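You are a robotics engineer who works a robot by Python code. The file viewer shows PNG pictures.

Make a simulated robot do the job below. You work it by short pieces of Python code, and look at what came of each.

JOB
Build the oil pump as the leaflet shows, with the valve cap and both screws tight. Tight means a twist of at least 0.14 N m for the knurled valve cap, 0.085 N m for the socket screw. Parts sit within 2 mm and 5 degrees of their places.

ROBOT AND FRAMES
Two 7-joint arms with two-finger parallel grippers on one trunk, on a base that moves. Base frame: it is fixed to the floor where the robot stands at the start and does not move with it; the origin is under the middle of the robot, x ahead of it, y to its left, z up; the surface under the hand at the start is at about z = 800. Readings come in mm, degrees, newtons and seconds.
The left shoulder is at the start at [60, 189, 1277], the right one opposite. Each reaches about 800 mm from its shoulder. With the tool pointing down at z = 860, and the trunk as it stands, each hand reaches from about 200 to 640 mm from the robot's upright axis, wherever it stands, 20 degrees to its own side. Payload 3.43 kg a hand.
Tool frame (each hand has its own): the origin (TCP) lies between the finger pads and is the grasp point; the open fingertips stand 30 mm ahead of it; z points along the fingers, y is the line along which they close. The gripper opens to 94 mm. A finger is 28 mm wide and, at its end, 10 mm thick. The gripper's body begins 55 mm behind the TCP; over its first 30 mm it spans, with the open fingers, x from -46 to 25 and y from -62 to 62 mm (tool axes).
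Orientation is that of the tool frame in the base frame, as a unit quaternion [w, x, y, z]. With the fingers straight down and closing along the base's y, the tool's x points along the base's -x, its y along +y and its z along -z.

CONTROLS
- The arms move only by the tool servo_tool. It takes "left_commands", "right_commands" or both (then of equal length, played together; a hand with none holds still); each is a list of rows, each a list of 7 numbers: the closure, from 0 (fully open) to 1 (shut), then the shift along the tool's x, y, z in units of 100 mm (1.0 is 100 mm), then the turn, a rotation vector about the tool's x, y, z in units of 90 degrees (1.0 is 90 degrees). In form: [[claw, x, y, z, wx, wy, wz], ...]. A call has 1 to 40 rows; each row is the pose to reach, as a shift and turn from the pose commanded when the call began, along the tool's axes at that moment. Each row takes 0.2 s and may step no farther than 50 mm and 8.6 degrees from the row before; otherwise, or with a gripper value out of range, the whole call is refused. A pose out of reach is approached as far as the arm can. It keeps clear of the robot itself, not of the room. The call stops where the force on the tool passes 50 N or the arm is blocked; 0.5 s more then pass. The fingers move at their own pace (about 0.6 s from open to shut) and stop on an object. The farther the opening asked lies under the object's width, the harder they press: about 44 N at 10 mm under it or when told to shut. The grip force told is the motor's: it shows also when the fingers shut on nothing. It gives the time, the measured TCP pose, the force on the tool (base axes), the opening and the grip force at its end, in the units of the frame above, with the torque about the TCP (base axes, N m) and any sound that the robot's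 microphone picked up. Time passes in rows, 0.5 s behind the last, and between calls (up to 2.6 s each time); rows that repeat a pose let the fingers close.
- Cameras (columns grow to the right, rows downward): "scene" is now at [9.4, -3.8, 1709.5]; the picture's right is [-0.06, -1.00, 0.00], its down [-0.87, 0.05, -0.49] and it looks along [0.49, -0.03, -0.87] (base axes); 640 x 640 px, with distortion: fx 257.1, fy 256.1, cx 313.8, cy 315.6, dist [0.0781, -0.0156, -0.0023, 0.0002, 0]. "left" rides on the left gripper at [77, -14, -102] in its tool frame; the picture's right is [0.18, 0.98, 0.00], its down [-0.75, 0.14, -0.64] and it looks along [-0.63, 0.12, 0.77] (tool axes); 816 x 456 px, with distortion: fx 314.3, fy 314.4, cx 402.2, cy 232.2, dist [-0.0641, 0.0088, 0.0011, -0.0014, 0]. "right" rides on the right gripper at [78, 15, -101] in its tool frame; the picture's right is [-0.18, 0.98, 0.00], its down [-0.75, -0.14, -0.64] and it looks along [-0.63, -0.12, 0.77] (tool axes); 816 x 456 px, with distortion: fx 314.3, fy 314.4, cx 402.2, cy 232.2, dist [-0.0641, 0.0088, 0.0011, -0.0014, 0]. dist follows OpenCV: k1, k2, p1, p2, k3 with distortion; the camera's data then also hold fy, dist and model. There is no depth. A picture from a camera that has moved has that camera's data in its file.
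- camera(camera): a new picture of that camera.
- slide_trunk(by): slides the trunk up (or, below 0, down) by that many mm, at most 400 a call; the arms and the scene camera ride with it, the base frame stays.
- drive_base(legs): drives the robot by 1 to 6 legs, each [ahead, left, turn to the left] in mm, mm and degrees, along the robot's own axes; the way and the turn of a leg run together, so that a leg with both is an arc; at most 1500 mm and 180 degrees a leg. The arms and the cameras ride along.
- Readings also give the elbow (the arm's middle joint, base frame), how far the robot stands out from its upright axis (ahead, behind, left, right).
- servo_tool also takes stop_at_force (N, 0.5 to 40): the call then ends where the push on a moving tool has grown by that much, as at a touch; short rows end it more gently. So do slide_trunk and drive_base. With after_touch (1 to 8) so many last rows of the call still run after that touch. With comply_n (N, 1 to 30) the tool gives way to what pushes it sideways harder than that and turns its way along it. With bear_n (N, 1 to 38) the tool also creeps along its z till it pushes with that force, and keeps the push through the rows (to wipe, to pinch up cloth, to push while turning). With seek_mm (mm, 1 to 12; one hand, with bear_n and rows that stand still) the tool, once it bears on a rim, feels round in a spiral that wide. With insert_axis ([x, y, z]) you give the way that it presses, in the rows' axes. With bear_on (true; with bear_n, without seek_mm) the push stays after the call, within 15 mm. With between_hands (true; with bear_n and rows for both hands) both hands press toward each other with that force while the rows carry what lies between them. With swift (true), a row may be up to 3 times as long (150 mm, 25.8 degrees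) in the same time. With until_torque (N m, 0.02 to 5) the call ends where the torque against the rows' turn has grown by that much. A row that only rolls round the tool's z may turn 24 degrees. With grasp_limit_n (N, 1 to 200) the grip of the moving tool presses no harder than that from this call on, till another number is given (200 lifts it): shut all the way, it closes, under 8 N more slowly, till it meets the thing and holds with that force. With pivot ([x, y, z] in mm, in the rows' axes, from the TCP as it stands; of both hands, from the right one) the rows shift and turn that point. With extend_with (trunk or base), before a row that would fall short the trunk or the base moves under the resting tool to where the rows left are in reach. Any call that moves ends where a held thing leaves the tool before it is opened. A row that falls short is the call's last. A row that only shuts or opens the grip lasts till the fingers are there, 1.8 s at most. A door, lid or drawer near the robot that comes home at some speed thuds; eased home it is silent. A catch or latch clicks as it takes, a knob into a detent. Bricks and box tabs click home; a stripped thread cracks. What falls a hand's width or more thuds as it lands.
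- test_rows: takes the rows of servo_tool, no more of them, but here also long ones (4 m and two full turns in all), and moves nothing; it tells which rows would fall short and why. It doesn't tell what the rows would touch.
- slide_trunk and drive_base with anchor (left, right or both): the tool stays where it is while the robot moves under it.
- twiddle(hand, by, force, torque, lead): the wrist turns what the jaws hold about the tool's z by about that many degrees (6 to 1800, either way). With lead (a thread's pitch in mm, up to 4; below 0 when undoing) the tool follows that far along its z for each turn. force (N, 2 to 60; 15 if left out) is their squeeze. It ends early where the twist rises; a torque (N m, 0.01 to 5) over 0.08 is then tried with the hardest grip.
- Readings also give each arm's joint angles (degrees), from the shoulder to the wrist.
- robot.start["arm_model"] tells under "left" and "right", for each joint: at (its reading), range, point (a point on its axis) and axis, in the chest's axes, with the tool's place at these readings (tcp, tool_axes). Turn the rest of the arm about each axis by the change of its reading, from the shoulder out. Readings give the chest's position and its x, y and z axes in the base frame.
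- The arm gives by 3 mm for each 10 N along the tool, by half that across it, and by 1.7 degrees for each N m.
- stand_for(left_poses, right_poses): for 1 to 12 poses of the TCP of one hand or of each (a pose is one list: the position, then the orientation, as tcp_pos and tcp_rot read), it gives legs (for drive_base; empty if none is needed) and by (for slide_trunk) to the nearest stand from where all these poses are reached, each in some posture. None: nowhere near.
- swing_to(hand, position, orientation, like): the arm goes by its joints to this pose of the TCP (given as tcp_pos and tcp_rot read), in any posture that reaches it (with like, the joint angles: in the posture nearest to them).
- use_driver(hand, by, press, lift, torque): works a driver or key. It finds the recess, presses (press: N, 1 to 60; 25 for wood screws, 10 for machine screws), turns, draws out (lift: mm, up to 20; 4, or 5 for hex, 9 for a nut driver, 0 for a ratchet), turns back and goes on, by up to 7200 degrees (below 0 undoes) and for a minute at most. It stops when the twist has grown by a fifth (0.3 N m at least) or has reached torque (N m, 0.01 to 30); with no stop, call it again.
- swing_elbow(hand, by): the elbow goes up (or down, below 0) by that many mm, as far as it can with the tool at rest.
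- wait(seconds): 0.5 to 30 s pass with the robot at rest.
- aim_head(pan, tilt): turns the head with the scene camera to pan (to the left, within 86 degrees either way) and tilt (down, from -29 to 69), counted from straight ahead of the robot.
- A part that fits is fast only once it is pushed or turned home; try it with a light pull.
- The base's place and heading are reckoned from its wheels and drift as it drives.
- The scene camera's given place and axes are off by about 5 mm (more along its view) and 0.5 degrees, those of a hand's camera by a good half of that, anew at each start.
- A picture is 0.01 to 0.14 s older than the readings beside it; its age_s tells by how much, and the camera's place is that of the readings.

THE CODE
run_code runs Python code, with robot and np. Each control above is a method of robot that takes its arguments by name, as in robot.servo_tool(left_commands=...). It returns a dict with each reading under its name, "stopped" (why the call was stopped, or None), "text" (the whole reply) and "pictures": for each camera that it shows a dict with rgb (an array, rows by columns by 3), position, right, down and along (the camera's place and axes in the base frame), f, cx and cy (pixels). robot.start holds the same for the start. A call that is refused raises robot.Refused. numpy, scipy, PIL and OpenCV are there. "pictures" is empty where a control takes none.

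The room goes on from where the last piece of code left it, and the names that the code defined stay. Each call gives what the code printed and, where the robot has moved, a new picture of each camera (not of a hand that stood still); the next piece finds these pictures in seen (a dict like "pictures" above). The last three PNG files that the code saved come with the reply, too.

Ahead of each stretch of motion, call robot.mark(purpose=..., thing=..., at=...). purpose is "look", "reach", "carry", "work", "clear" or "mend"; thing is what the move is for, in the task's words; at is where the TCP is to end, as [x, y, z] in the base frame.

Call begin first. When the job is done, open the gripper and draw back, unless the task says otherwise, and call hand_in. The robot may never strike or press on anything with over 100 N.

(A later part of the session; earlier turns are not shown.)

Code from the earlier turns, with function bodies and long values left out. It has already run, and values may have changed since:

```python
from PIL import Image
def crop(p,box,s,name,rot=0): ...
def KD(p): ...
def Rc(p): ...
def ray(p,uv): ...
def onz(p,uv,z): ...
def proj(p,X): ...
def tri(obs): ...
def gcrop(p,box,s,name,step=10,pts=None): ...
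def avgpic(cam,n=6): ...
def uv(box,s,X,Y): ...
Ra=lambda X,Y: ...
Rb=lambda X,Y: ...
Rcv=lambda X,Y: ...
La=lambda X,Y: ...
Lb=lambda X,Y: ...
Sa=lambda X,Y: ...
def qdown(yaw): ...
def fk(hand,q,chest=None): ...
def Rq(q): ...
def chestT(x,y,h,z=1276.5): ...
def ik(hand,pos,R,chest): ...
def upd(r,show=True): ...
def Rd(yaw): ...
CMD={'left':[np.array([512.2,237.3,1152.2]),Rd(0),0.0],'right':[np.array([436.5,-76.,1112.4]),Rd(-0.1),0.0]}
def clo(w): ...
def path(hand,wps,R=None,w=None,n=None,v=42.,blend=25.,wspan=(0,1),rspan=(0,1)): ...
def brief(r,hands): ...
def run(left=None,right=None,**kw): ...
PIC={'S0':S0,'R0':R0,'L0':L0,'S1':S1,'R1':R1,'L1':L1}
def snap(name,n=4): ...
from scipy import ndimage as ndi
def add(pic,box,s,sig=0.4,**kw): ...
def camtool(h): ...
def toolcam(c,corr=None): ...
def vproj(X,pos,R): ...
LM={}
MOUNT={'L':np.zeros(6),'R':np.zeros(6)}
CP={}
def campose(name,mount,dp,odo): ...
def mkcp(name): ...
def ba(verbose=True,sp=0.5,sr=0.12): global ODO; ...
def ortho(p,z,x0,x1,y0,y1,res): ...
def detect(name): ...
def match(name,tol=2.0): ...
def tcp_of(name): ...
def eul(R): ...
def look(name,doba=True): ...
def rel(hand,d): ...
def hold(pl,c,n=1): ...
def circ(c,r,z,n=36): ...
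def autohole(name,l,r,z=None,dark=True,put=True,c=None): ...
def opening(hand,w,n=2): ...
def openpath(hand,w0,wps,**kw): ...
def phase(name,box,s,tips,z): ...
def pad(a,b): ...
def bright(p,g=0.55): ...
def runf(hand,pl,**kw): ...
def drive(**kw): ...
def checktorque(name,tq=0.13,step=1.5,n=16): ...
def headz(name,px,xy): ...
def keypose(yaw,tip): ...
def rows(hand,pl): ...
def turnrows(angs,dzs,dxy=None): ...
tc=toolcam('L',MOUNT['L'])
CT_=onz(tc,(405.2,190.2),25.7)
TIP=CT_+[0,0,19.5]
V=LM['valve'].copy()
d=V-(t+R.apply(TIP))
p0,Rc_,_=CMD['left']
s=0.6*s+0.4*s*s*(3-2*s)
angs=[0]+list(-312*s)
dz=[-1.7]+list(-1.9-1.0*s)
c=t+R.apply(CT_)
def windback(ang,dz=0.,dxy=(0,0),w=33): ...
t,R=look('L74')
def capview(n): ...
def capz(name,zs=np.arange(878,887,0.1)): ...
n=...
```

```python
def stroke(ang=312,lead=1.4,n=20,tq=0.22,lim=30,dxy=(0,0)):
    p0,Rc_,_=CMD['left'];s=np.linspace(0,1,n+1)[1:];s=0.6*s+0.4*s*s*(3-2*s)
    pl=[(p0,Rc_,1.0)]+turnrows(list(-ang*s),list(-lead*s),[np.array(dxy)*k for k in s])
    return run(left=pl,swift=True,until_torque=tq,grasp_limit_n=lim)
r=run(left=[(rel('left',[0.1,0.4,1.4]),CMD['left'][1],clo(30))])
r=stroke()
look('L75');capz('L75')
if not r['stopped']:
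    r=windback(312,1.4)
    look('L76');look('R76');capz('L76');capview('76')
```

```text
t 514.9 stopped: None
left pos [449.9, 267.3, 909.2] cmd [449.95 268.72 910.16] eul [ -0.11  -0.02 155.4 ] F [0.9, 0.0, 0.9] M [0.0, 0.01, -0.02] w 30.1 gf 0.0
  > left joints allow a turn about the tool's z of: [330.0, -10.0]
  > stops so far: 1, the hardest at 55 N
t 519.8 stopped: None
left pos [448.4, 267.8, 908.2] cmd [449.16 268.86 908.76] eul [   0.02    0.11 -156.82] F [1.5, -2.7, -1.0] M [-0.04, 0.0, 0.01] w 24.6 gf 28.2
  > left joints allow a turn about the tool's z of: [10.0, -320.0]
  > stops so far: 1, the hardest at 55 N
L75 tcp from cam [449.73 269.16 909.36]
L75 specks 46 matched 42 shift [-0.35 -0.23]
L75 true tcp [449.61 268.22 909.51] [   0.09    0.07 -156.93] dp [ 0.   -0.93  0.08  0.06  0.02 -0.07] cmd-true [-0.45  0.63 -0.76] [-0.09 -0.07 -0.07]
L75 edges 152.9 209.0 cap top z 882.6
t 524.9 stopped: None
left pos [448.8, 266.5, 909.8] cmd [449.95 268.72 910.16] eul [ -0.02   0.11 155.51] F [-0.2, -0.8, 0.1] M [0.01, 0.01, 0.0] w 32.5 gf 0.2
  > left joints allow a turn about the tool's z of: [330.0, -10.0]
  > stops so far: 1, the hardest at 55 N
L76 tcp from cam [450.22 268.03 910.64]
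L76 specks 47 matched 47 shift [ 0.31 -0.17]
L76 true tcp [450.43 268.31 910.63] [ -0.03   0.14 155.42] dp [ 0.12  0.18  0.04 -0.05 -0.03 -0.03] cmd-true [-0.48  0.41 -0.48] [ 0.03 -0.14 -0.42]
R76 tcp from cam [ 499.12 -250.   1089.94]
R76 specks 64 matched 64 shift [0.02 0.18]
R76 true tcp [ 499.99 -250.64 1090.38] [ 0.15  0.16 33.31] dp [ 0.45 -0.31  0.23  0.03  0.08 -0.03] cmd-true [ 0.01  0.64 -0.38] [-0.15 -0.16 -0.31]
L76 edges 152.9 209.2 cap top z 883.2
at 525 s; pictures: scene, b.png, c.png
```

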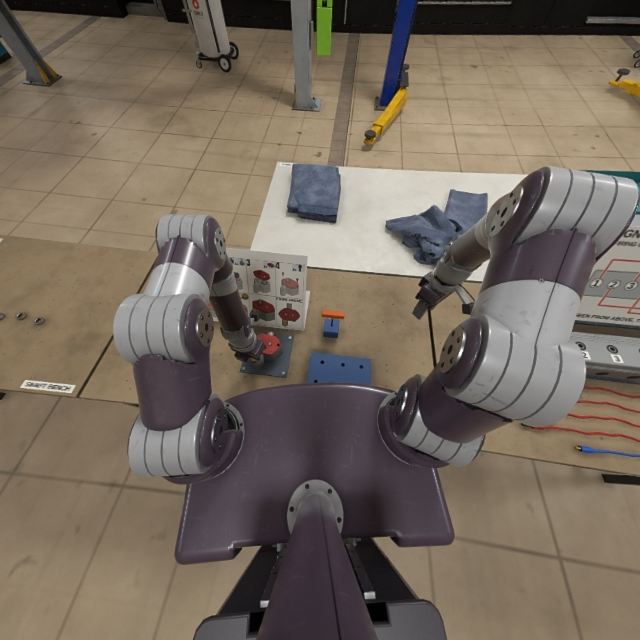

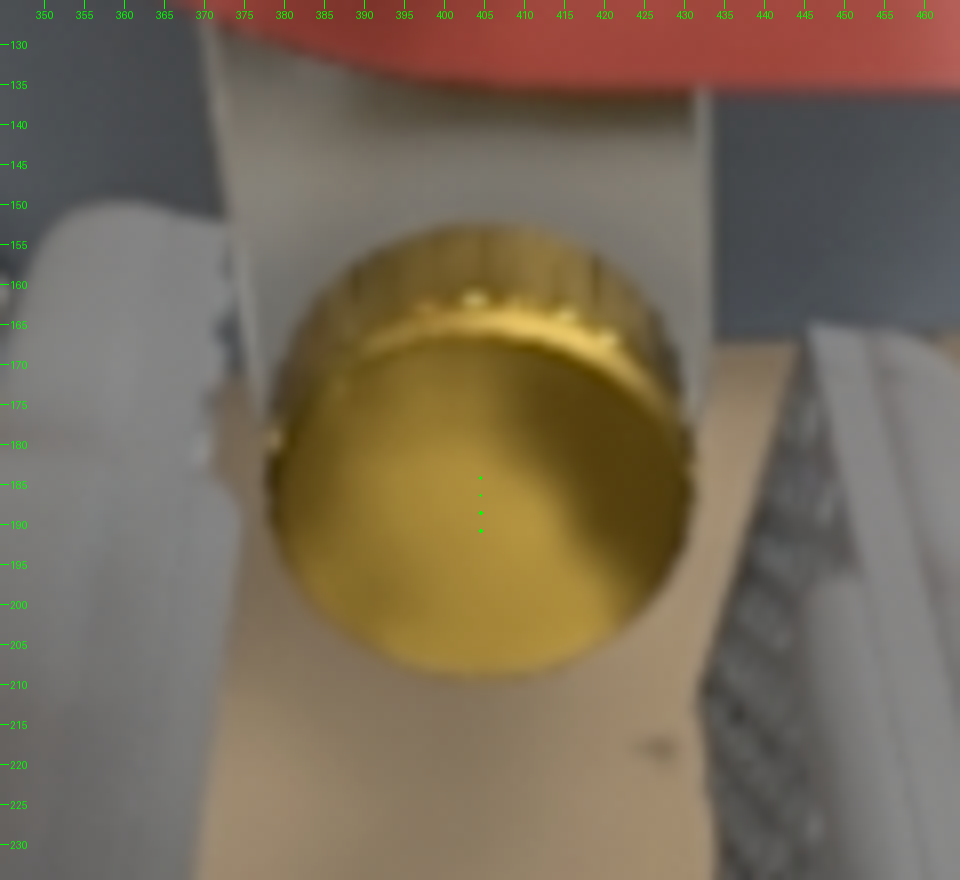

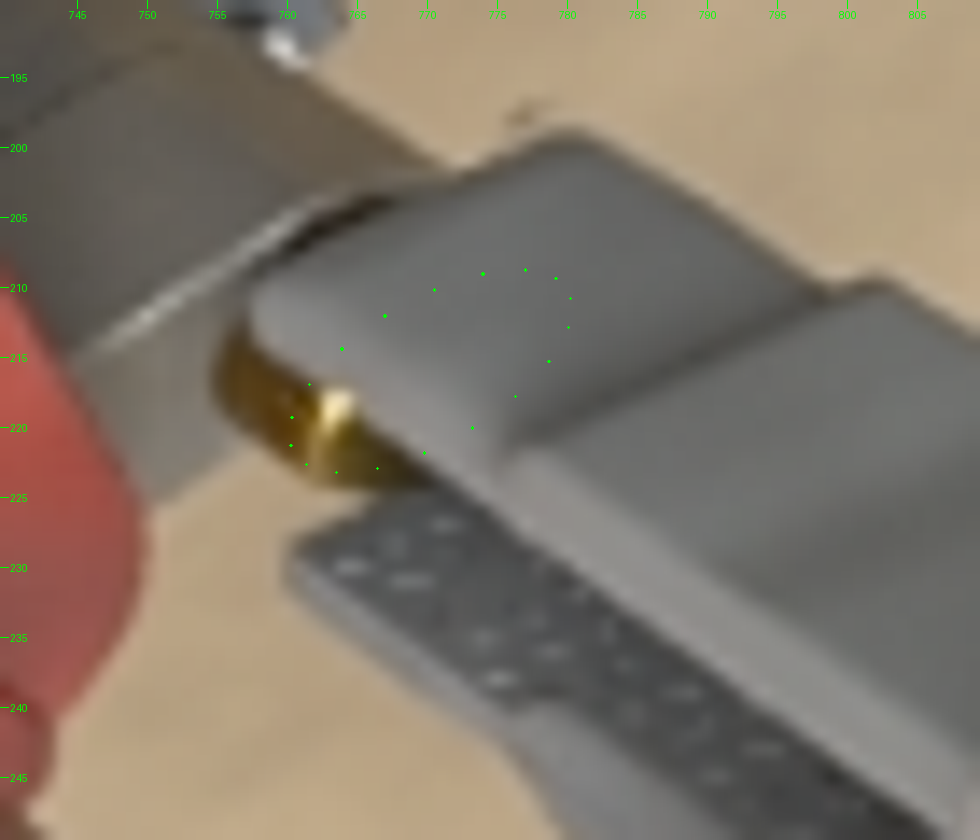

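```python
r=stroke(lead=1.5)
look('L77');capz('L77')
if not r['stopped']:
    r=windback(312,1.0)
    look('L78');z=capz('L78')
    if z>881.2:
        r=stroke(lead=1.4,n=26)
        look('L79');capz('L79')
        if not r['stopped']:
            r=windback(312,1.1)
look('L80');look('R80');capz('L80');capview('80')
```

```text
t 529.9 stopped: None
left pos [448.8, 267.1, 909.2] cmd [449.16 268.86 908.66] eul [   0.34   -0.07 -156.93] F [0.4, -4.9, 1.1] M [-0.19, 0.0, 0.02] w 24.3 gf 26.1
  > left joints allow a turn about the tool's z of: [10.0, -320.0]
  > stops so far: 1, the hardest at 55 N
L77 tcp from cam [448.77 268.05 909.98]
L77 specks 46 matched 41 shift [1.02 0.2 ]
L77 true tcp [449.36 268.21 909.65] [   0.26   -0.02 -157.02] dp [ 0.65 -0.09 -0.25  0.05 -0.03  0.05] cmd-true [-0.21  0.64 -0.99] [-0.26  0.02  0.02]
L77 edges 151.2 207.1 cap top z 881.5
t 535.1 stopped: None
left pos [449.6, 267.4, 910.2] cmd [449.95 268.72 909.66] eul [  0.     0.   155.29] F [0.5, -0.5, -0.8] M [0.01, 0.02, -0.02] w 33.4 gf 0.0
  > left joints allow a turn about the tool's z of: [330.0, -10.0]
  > stops so far: 1, the hardest at 55 N
L78 tcp from cam [451.9  268.67 909.5 ]
L78 specks 50 matched 46 shift [-1.54  0.3 ]
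L78 true tcp [450.88 268.42 910.35] [ -0.04  -0.07 155.24] dp [-0.94 -0.43  0.76  0.02  0.04 -0.04] cmd-true [-0.93  0.29 -0.69] [ 0.04  0.07 -0.24]
L78 edges 152.2 208.1 cap top z 881.6
t 539.1 stopped: stopped in row 15 (left hand): the torque grew by the amount asked; the commanded pose is now the measured one
left pos [448.9, 266.6, 908.6] cmd [447.9  267.42 909.46] eul [ 0.46 -0.11 -1.26] F [-0.8, 0.8, 0.4] M [0.07, 0.03, -0.15] w 24.2 gf 25.0
  > left joints allow a turn about the tool's z of: [170.0, -330.0]
  > stops so far: 1, the hardest at 55 N
  > stopped in row 15 (left hand): the torque grew by the amount asked; the commanded pose is now the measured one
L79 tcp from cam [447.9  267.42 909.46]
L79 specks 51 matched 50 shift [1.5  0.04]
L79 true tcp [448.94 267.   909.64] [ 0.47 -0.09 -1.35] dp [ 1.06 -0.33  0.21  0.03 -0.04  0.02] cmd-true [-1.04  0.42 -0.18] [-0.01 -0.02  0.09]
L79 edges 150.2 210.8 cap top z 880.3
L80 tcp from cam [447.9  267.42 909.46]
L80 specks 52 matched 52 shift [ 1.51 -0.01]
L80 true tcp [448.91 267.   909.65] [ 0.47 -0.08 -1.34] dp [ 1.04 -0.32  0.21  0.03 -0.04  0.02] cmd-true [-1.01  0.41 -0.19] [-0.01 -0.03  0.08]
R80 tcp from cam [ 499.28 -250.   1090.03]
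R80 specks 68 matched 68 shift [-0.01  0.02]
R80 true tcp [ 500.08 -250.51 1090.48] [ 0.14  0.18 33.3 ] dp [ 0.45 -0.34  0.24  0.02  0.09 -0.03] cmd-true [-0.08  0.51 -0.48] [-0.14 -0.18 -0.3 ]
L80 edges 150.2 210.8 cap top z 880.3
at 539 s; pictures: scene, left, b.png, c.png
```

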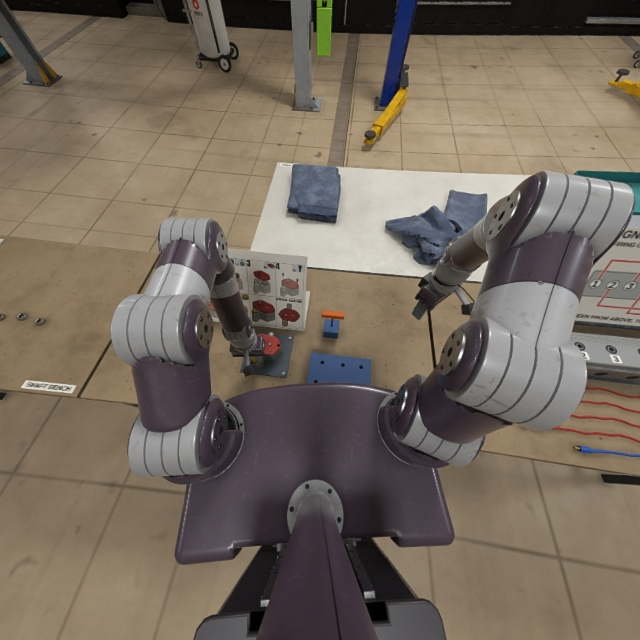

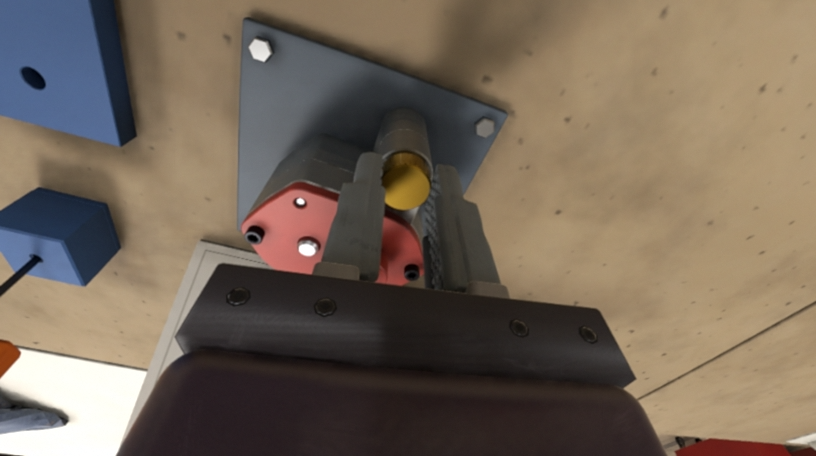

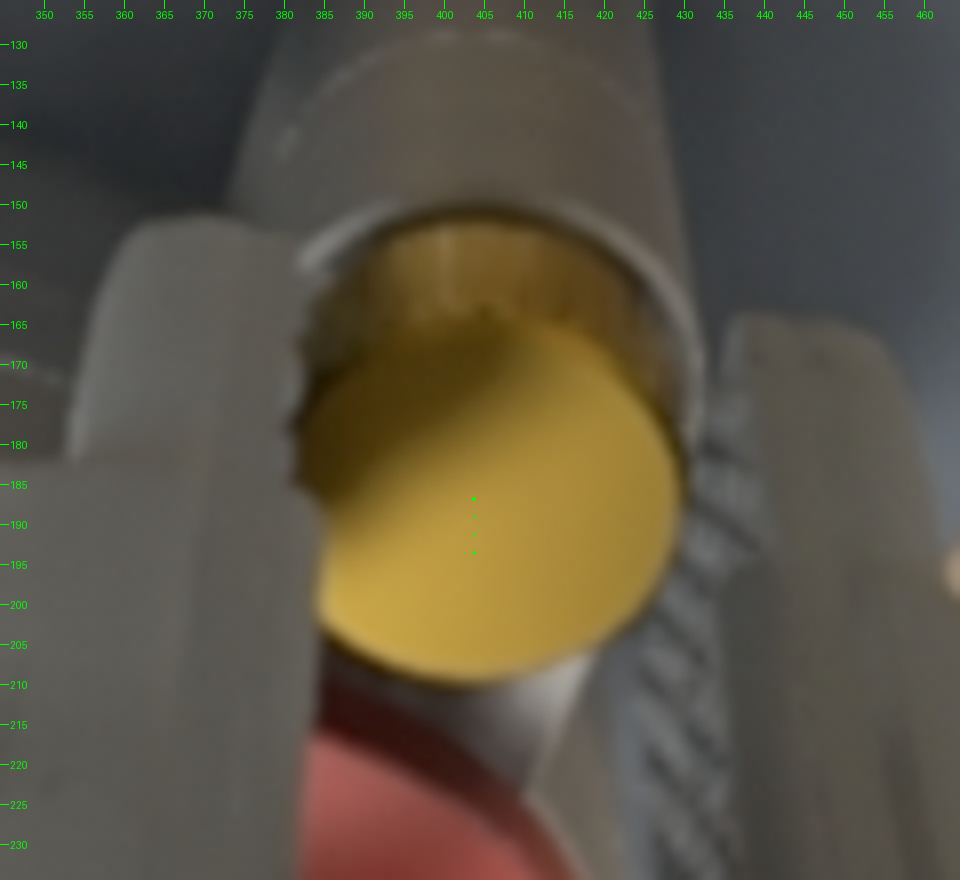

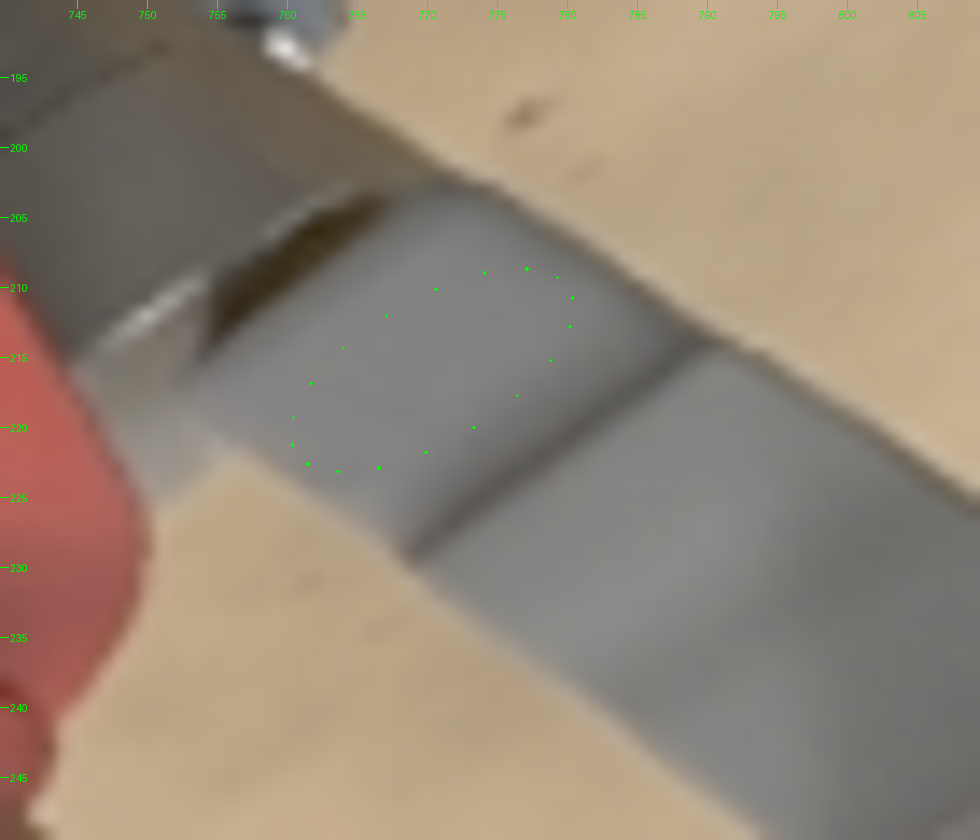

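```python
t,R=tcp_of('L80');CMD['left']=[t.copy(),R,1.0]
n=20
r=run(left=turnrows([-1.0*i for i in range(1,n+1)],[-min(0.4,0.2*i) for i in range(1,n+1)]),until_torque=0.40,grasp_limit_n=200)
```

```text
t 542.1 stopped: stopped in row 8 (left hand): the torque grew by the amount asked; the commanded pose is now the measured one
left pos [448.9, 266.7, 908.5] cmd [449.39 267.44 910.3 ] eul [ 0.57  0.03 -7.  ] F [0.4, 1.3, -0.2] M [0.03, -0.04, 0.01] w 23.9 gf 43.4
  > left joints allow a turn about the tool's z of: [160.0, -340.0]
  > stops so far: 1, the hardest at 55 N
  > stopped in row 8 (left hand): the torque grew by the amount asked; the commanded pose is now the measured one
at 542 s; pictures: scene, left
```

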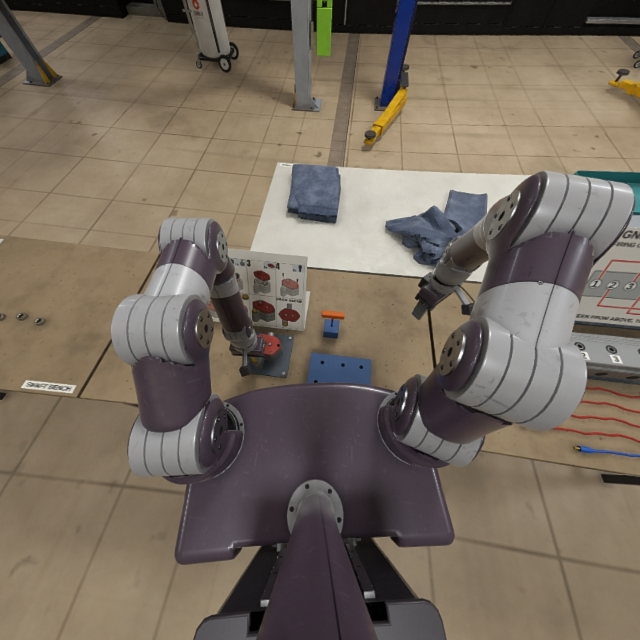

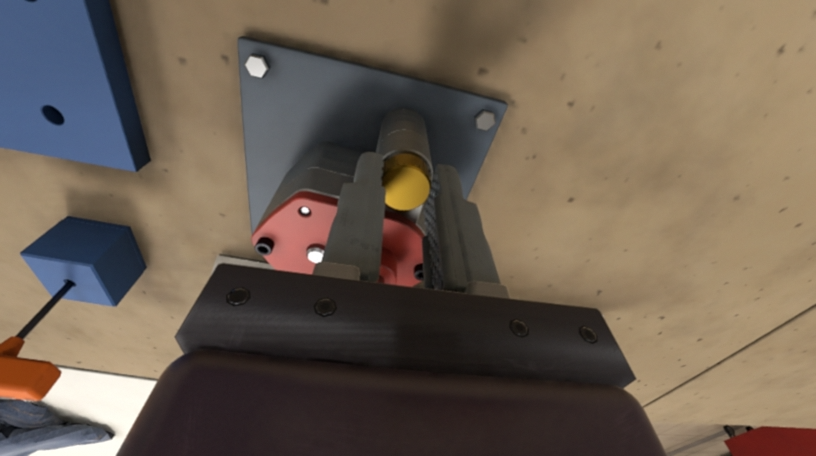

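```python
robot.mark(purpose='clear',thing='knurled valve cap',at=[420,280,1060])
p0=CMD['left'][0]
r=run(left=openpath('left',36,[p0+[0,0,70],[420,280,1060]],w=80,blend=30,wspan=(0.4,1)))
print(r['text'] if isinstance(r,dict) else r)
```

```text
t 544.5 stopped: None
left pos [417.9, 278.5, 1057.8] cmd [ 420.  280. 1060.] eul [ 0.45  0.14 -7.11] F [-0.3, -0.7, -0.3] M [-0.05, 0.03, -0.01] w 79.9 gf 0.1
  > left joints allow a turn about the tool's z of: [160.0, -340.0]
  > stops so far: 1, the hardest at 55 N
time: 544.5
left_tcp_pos: [417.9, 278.5, 1057.8]
left_tcp_rot: [-0.001, 0.062, 0.998, 0.004]
left_ft_force: [-0.3, -0.7, -0.3]
left_moment: [-0.05, 0.03, -0.01]
left_grip_width: 79.9
left_grip_force: 0.1
left_joint angles: [1.0, 31.0, 5.0, 145.2, 18.2, -1.2, -26.3]
left_elbow: [389.8, 277.0, 1535.2]
right_tcp_pos: [500.5, -249.8, 1090.0]
right_tcp_rot: [-0.003, -0.289, 0.957, 0.0]
right_ft_force: [0.7, -0.3, 0.5]
right_moment: [-0.01, 0.02, 0.0]
right_grip_width: 39.9
right_grip_force: 0.0
right_joint angles: [25.1, 9.8, 45.5, 93.7, -0.3, 31.3, -58.3]
right_elbow: [345.4, -179.3, 1510.7]
left joints allow a turn about the tool's z of: [160.0, -340.0]
trunk travel left (down, up): [-864.0, 126.0]
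robot x, y, heading: [127.2, 83.8, -0.1]
stands out: [428.0, 254.0, 261.0, 390.0]
chest position: [127.4, 84.8, 1291.0]
chest axes: [[1.0, 0.0007, -0.0013], [-0.0007, 1.0, 0.0004], [0.0013, -0.0004, 1.0]]
head pan, tilt: [-3.2, 60.5]
stops so far: 1, the hardest at 55 N
at 544 s; pictures: scene, left
```

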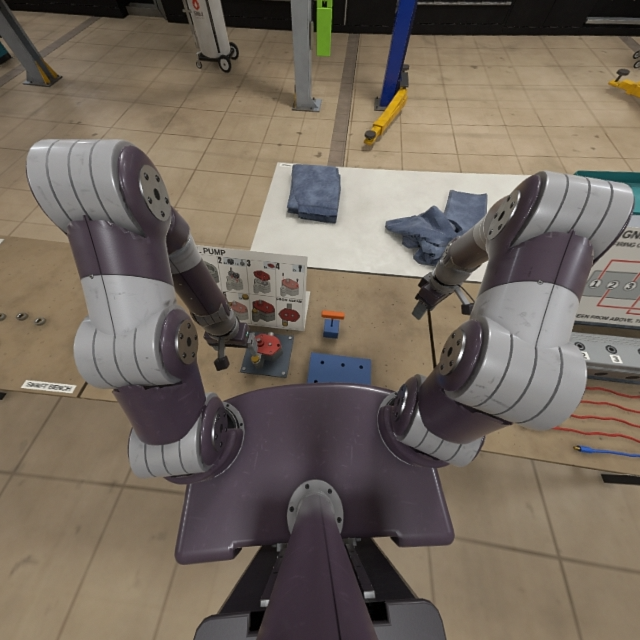

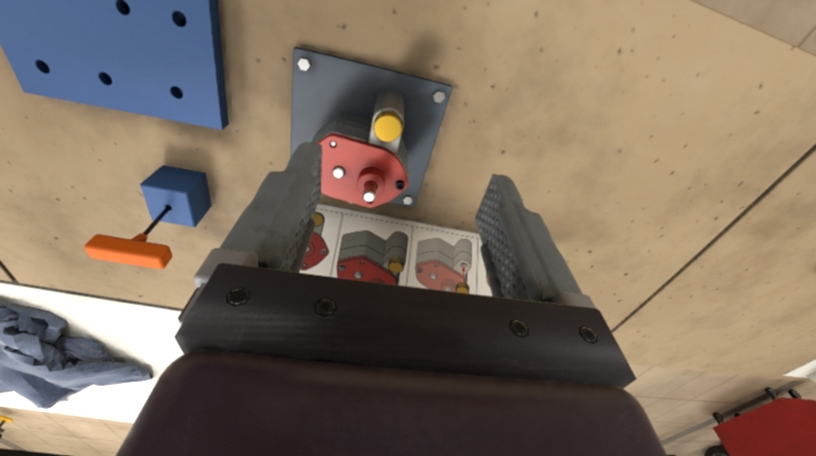

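```python
pL=robot.camera(camera='left')['pictures']['left'];pR=robot.camera(camera='right')['pictures']['right'];pS=robot.camera(camera='scene')['pictures']['scene']
gcrop(pL,(280,40,470,230),5,'a.png',step=20)
gcrop(pR,(660,150,816,300),6,'b.png',step=20)
gcrop(pS,(180,230,400,400),4.5,'c.png',step=20)
```

```text
at 544 s; pictures: a.png, b.png, c.png
```

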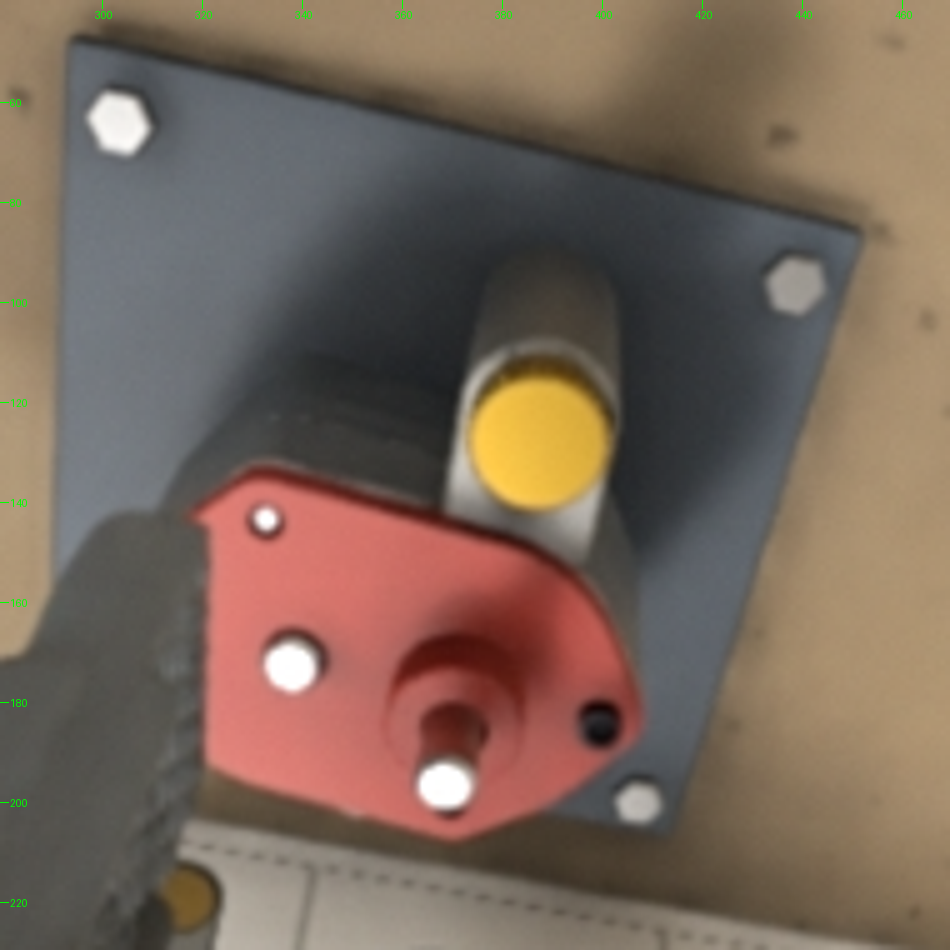

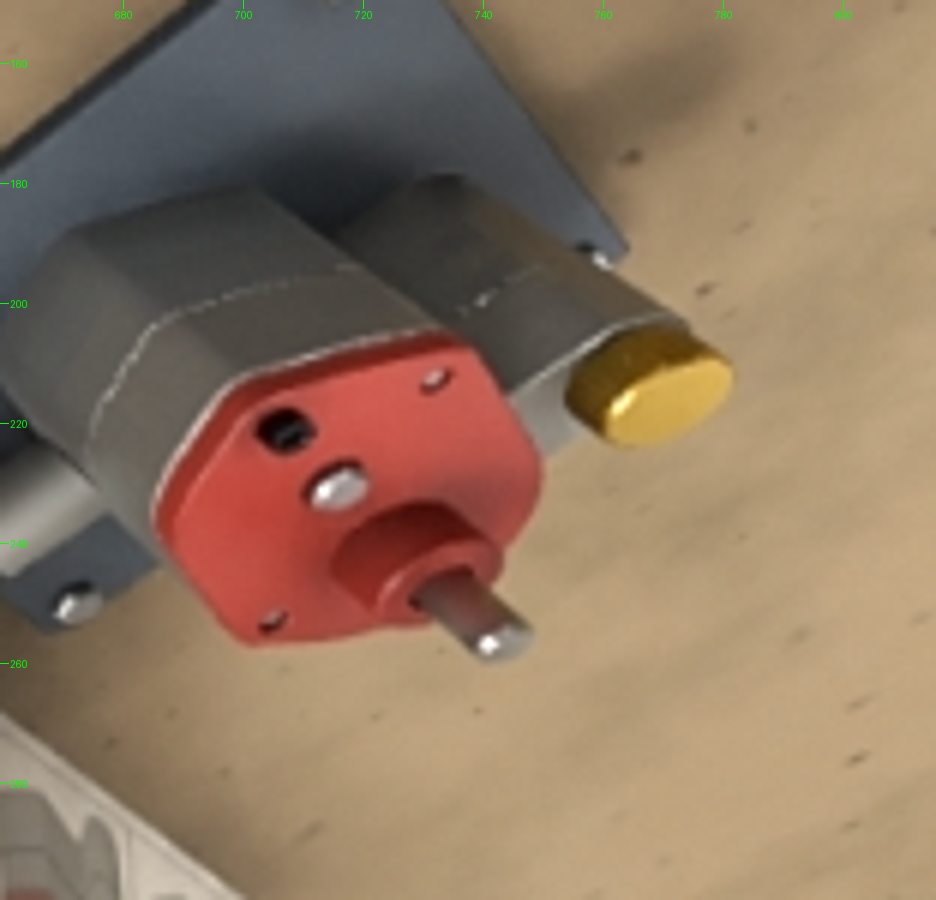

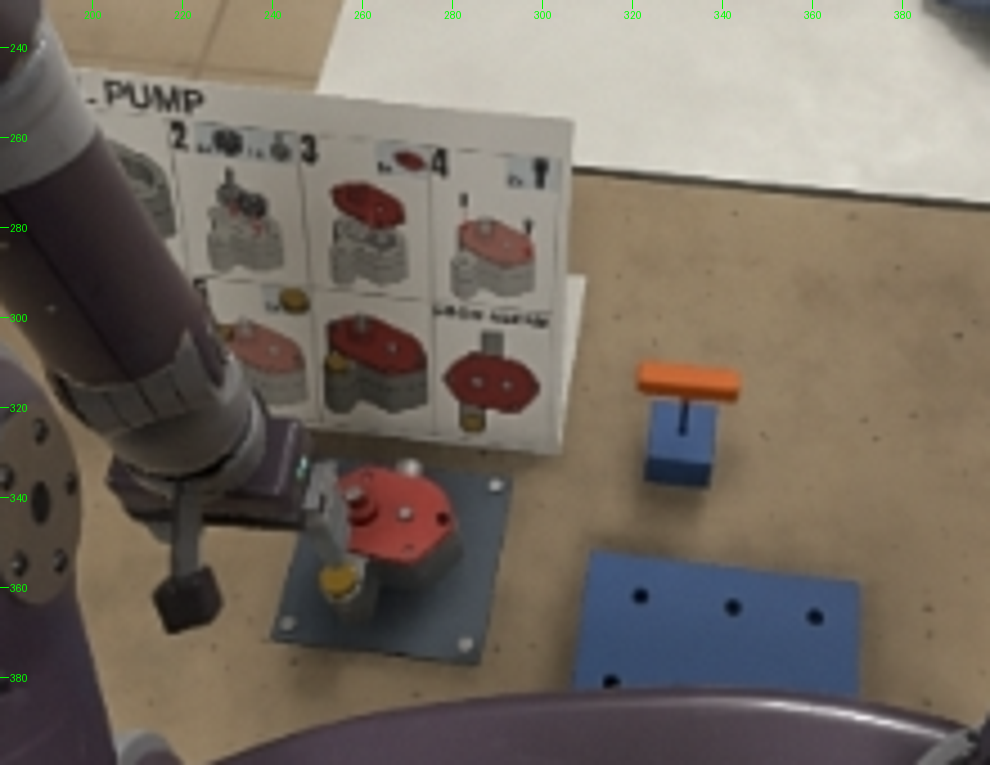

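```python
Image.fromarray(pR['rgb']).resize((1428,798),Image.BICUBIC).save('a.png')
```

```text
at 544 s; pictures: a.png
```

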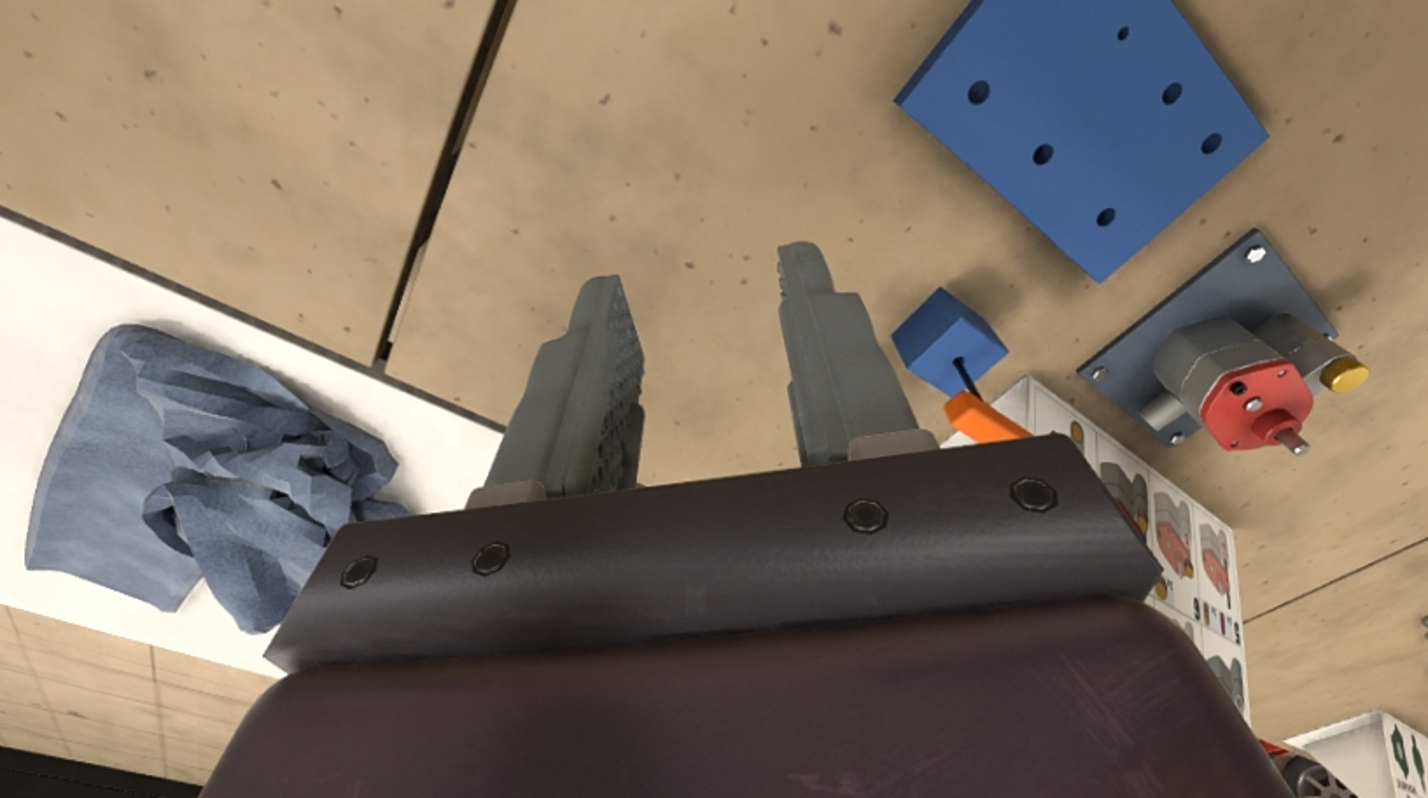

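Request:
hand_in()

```text
Handed in.
```

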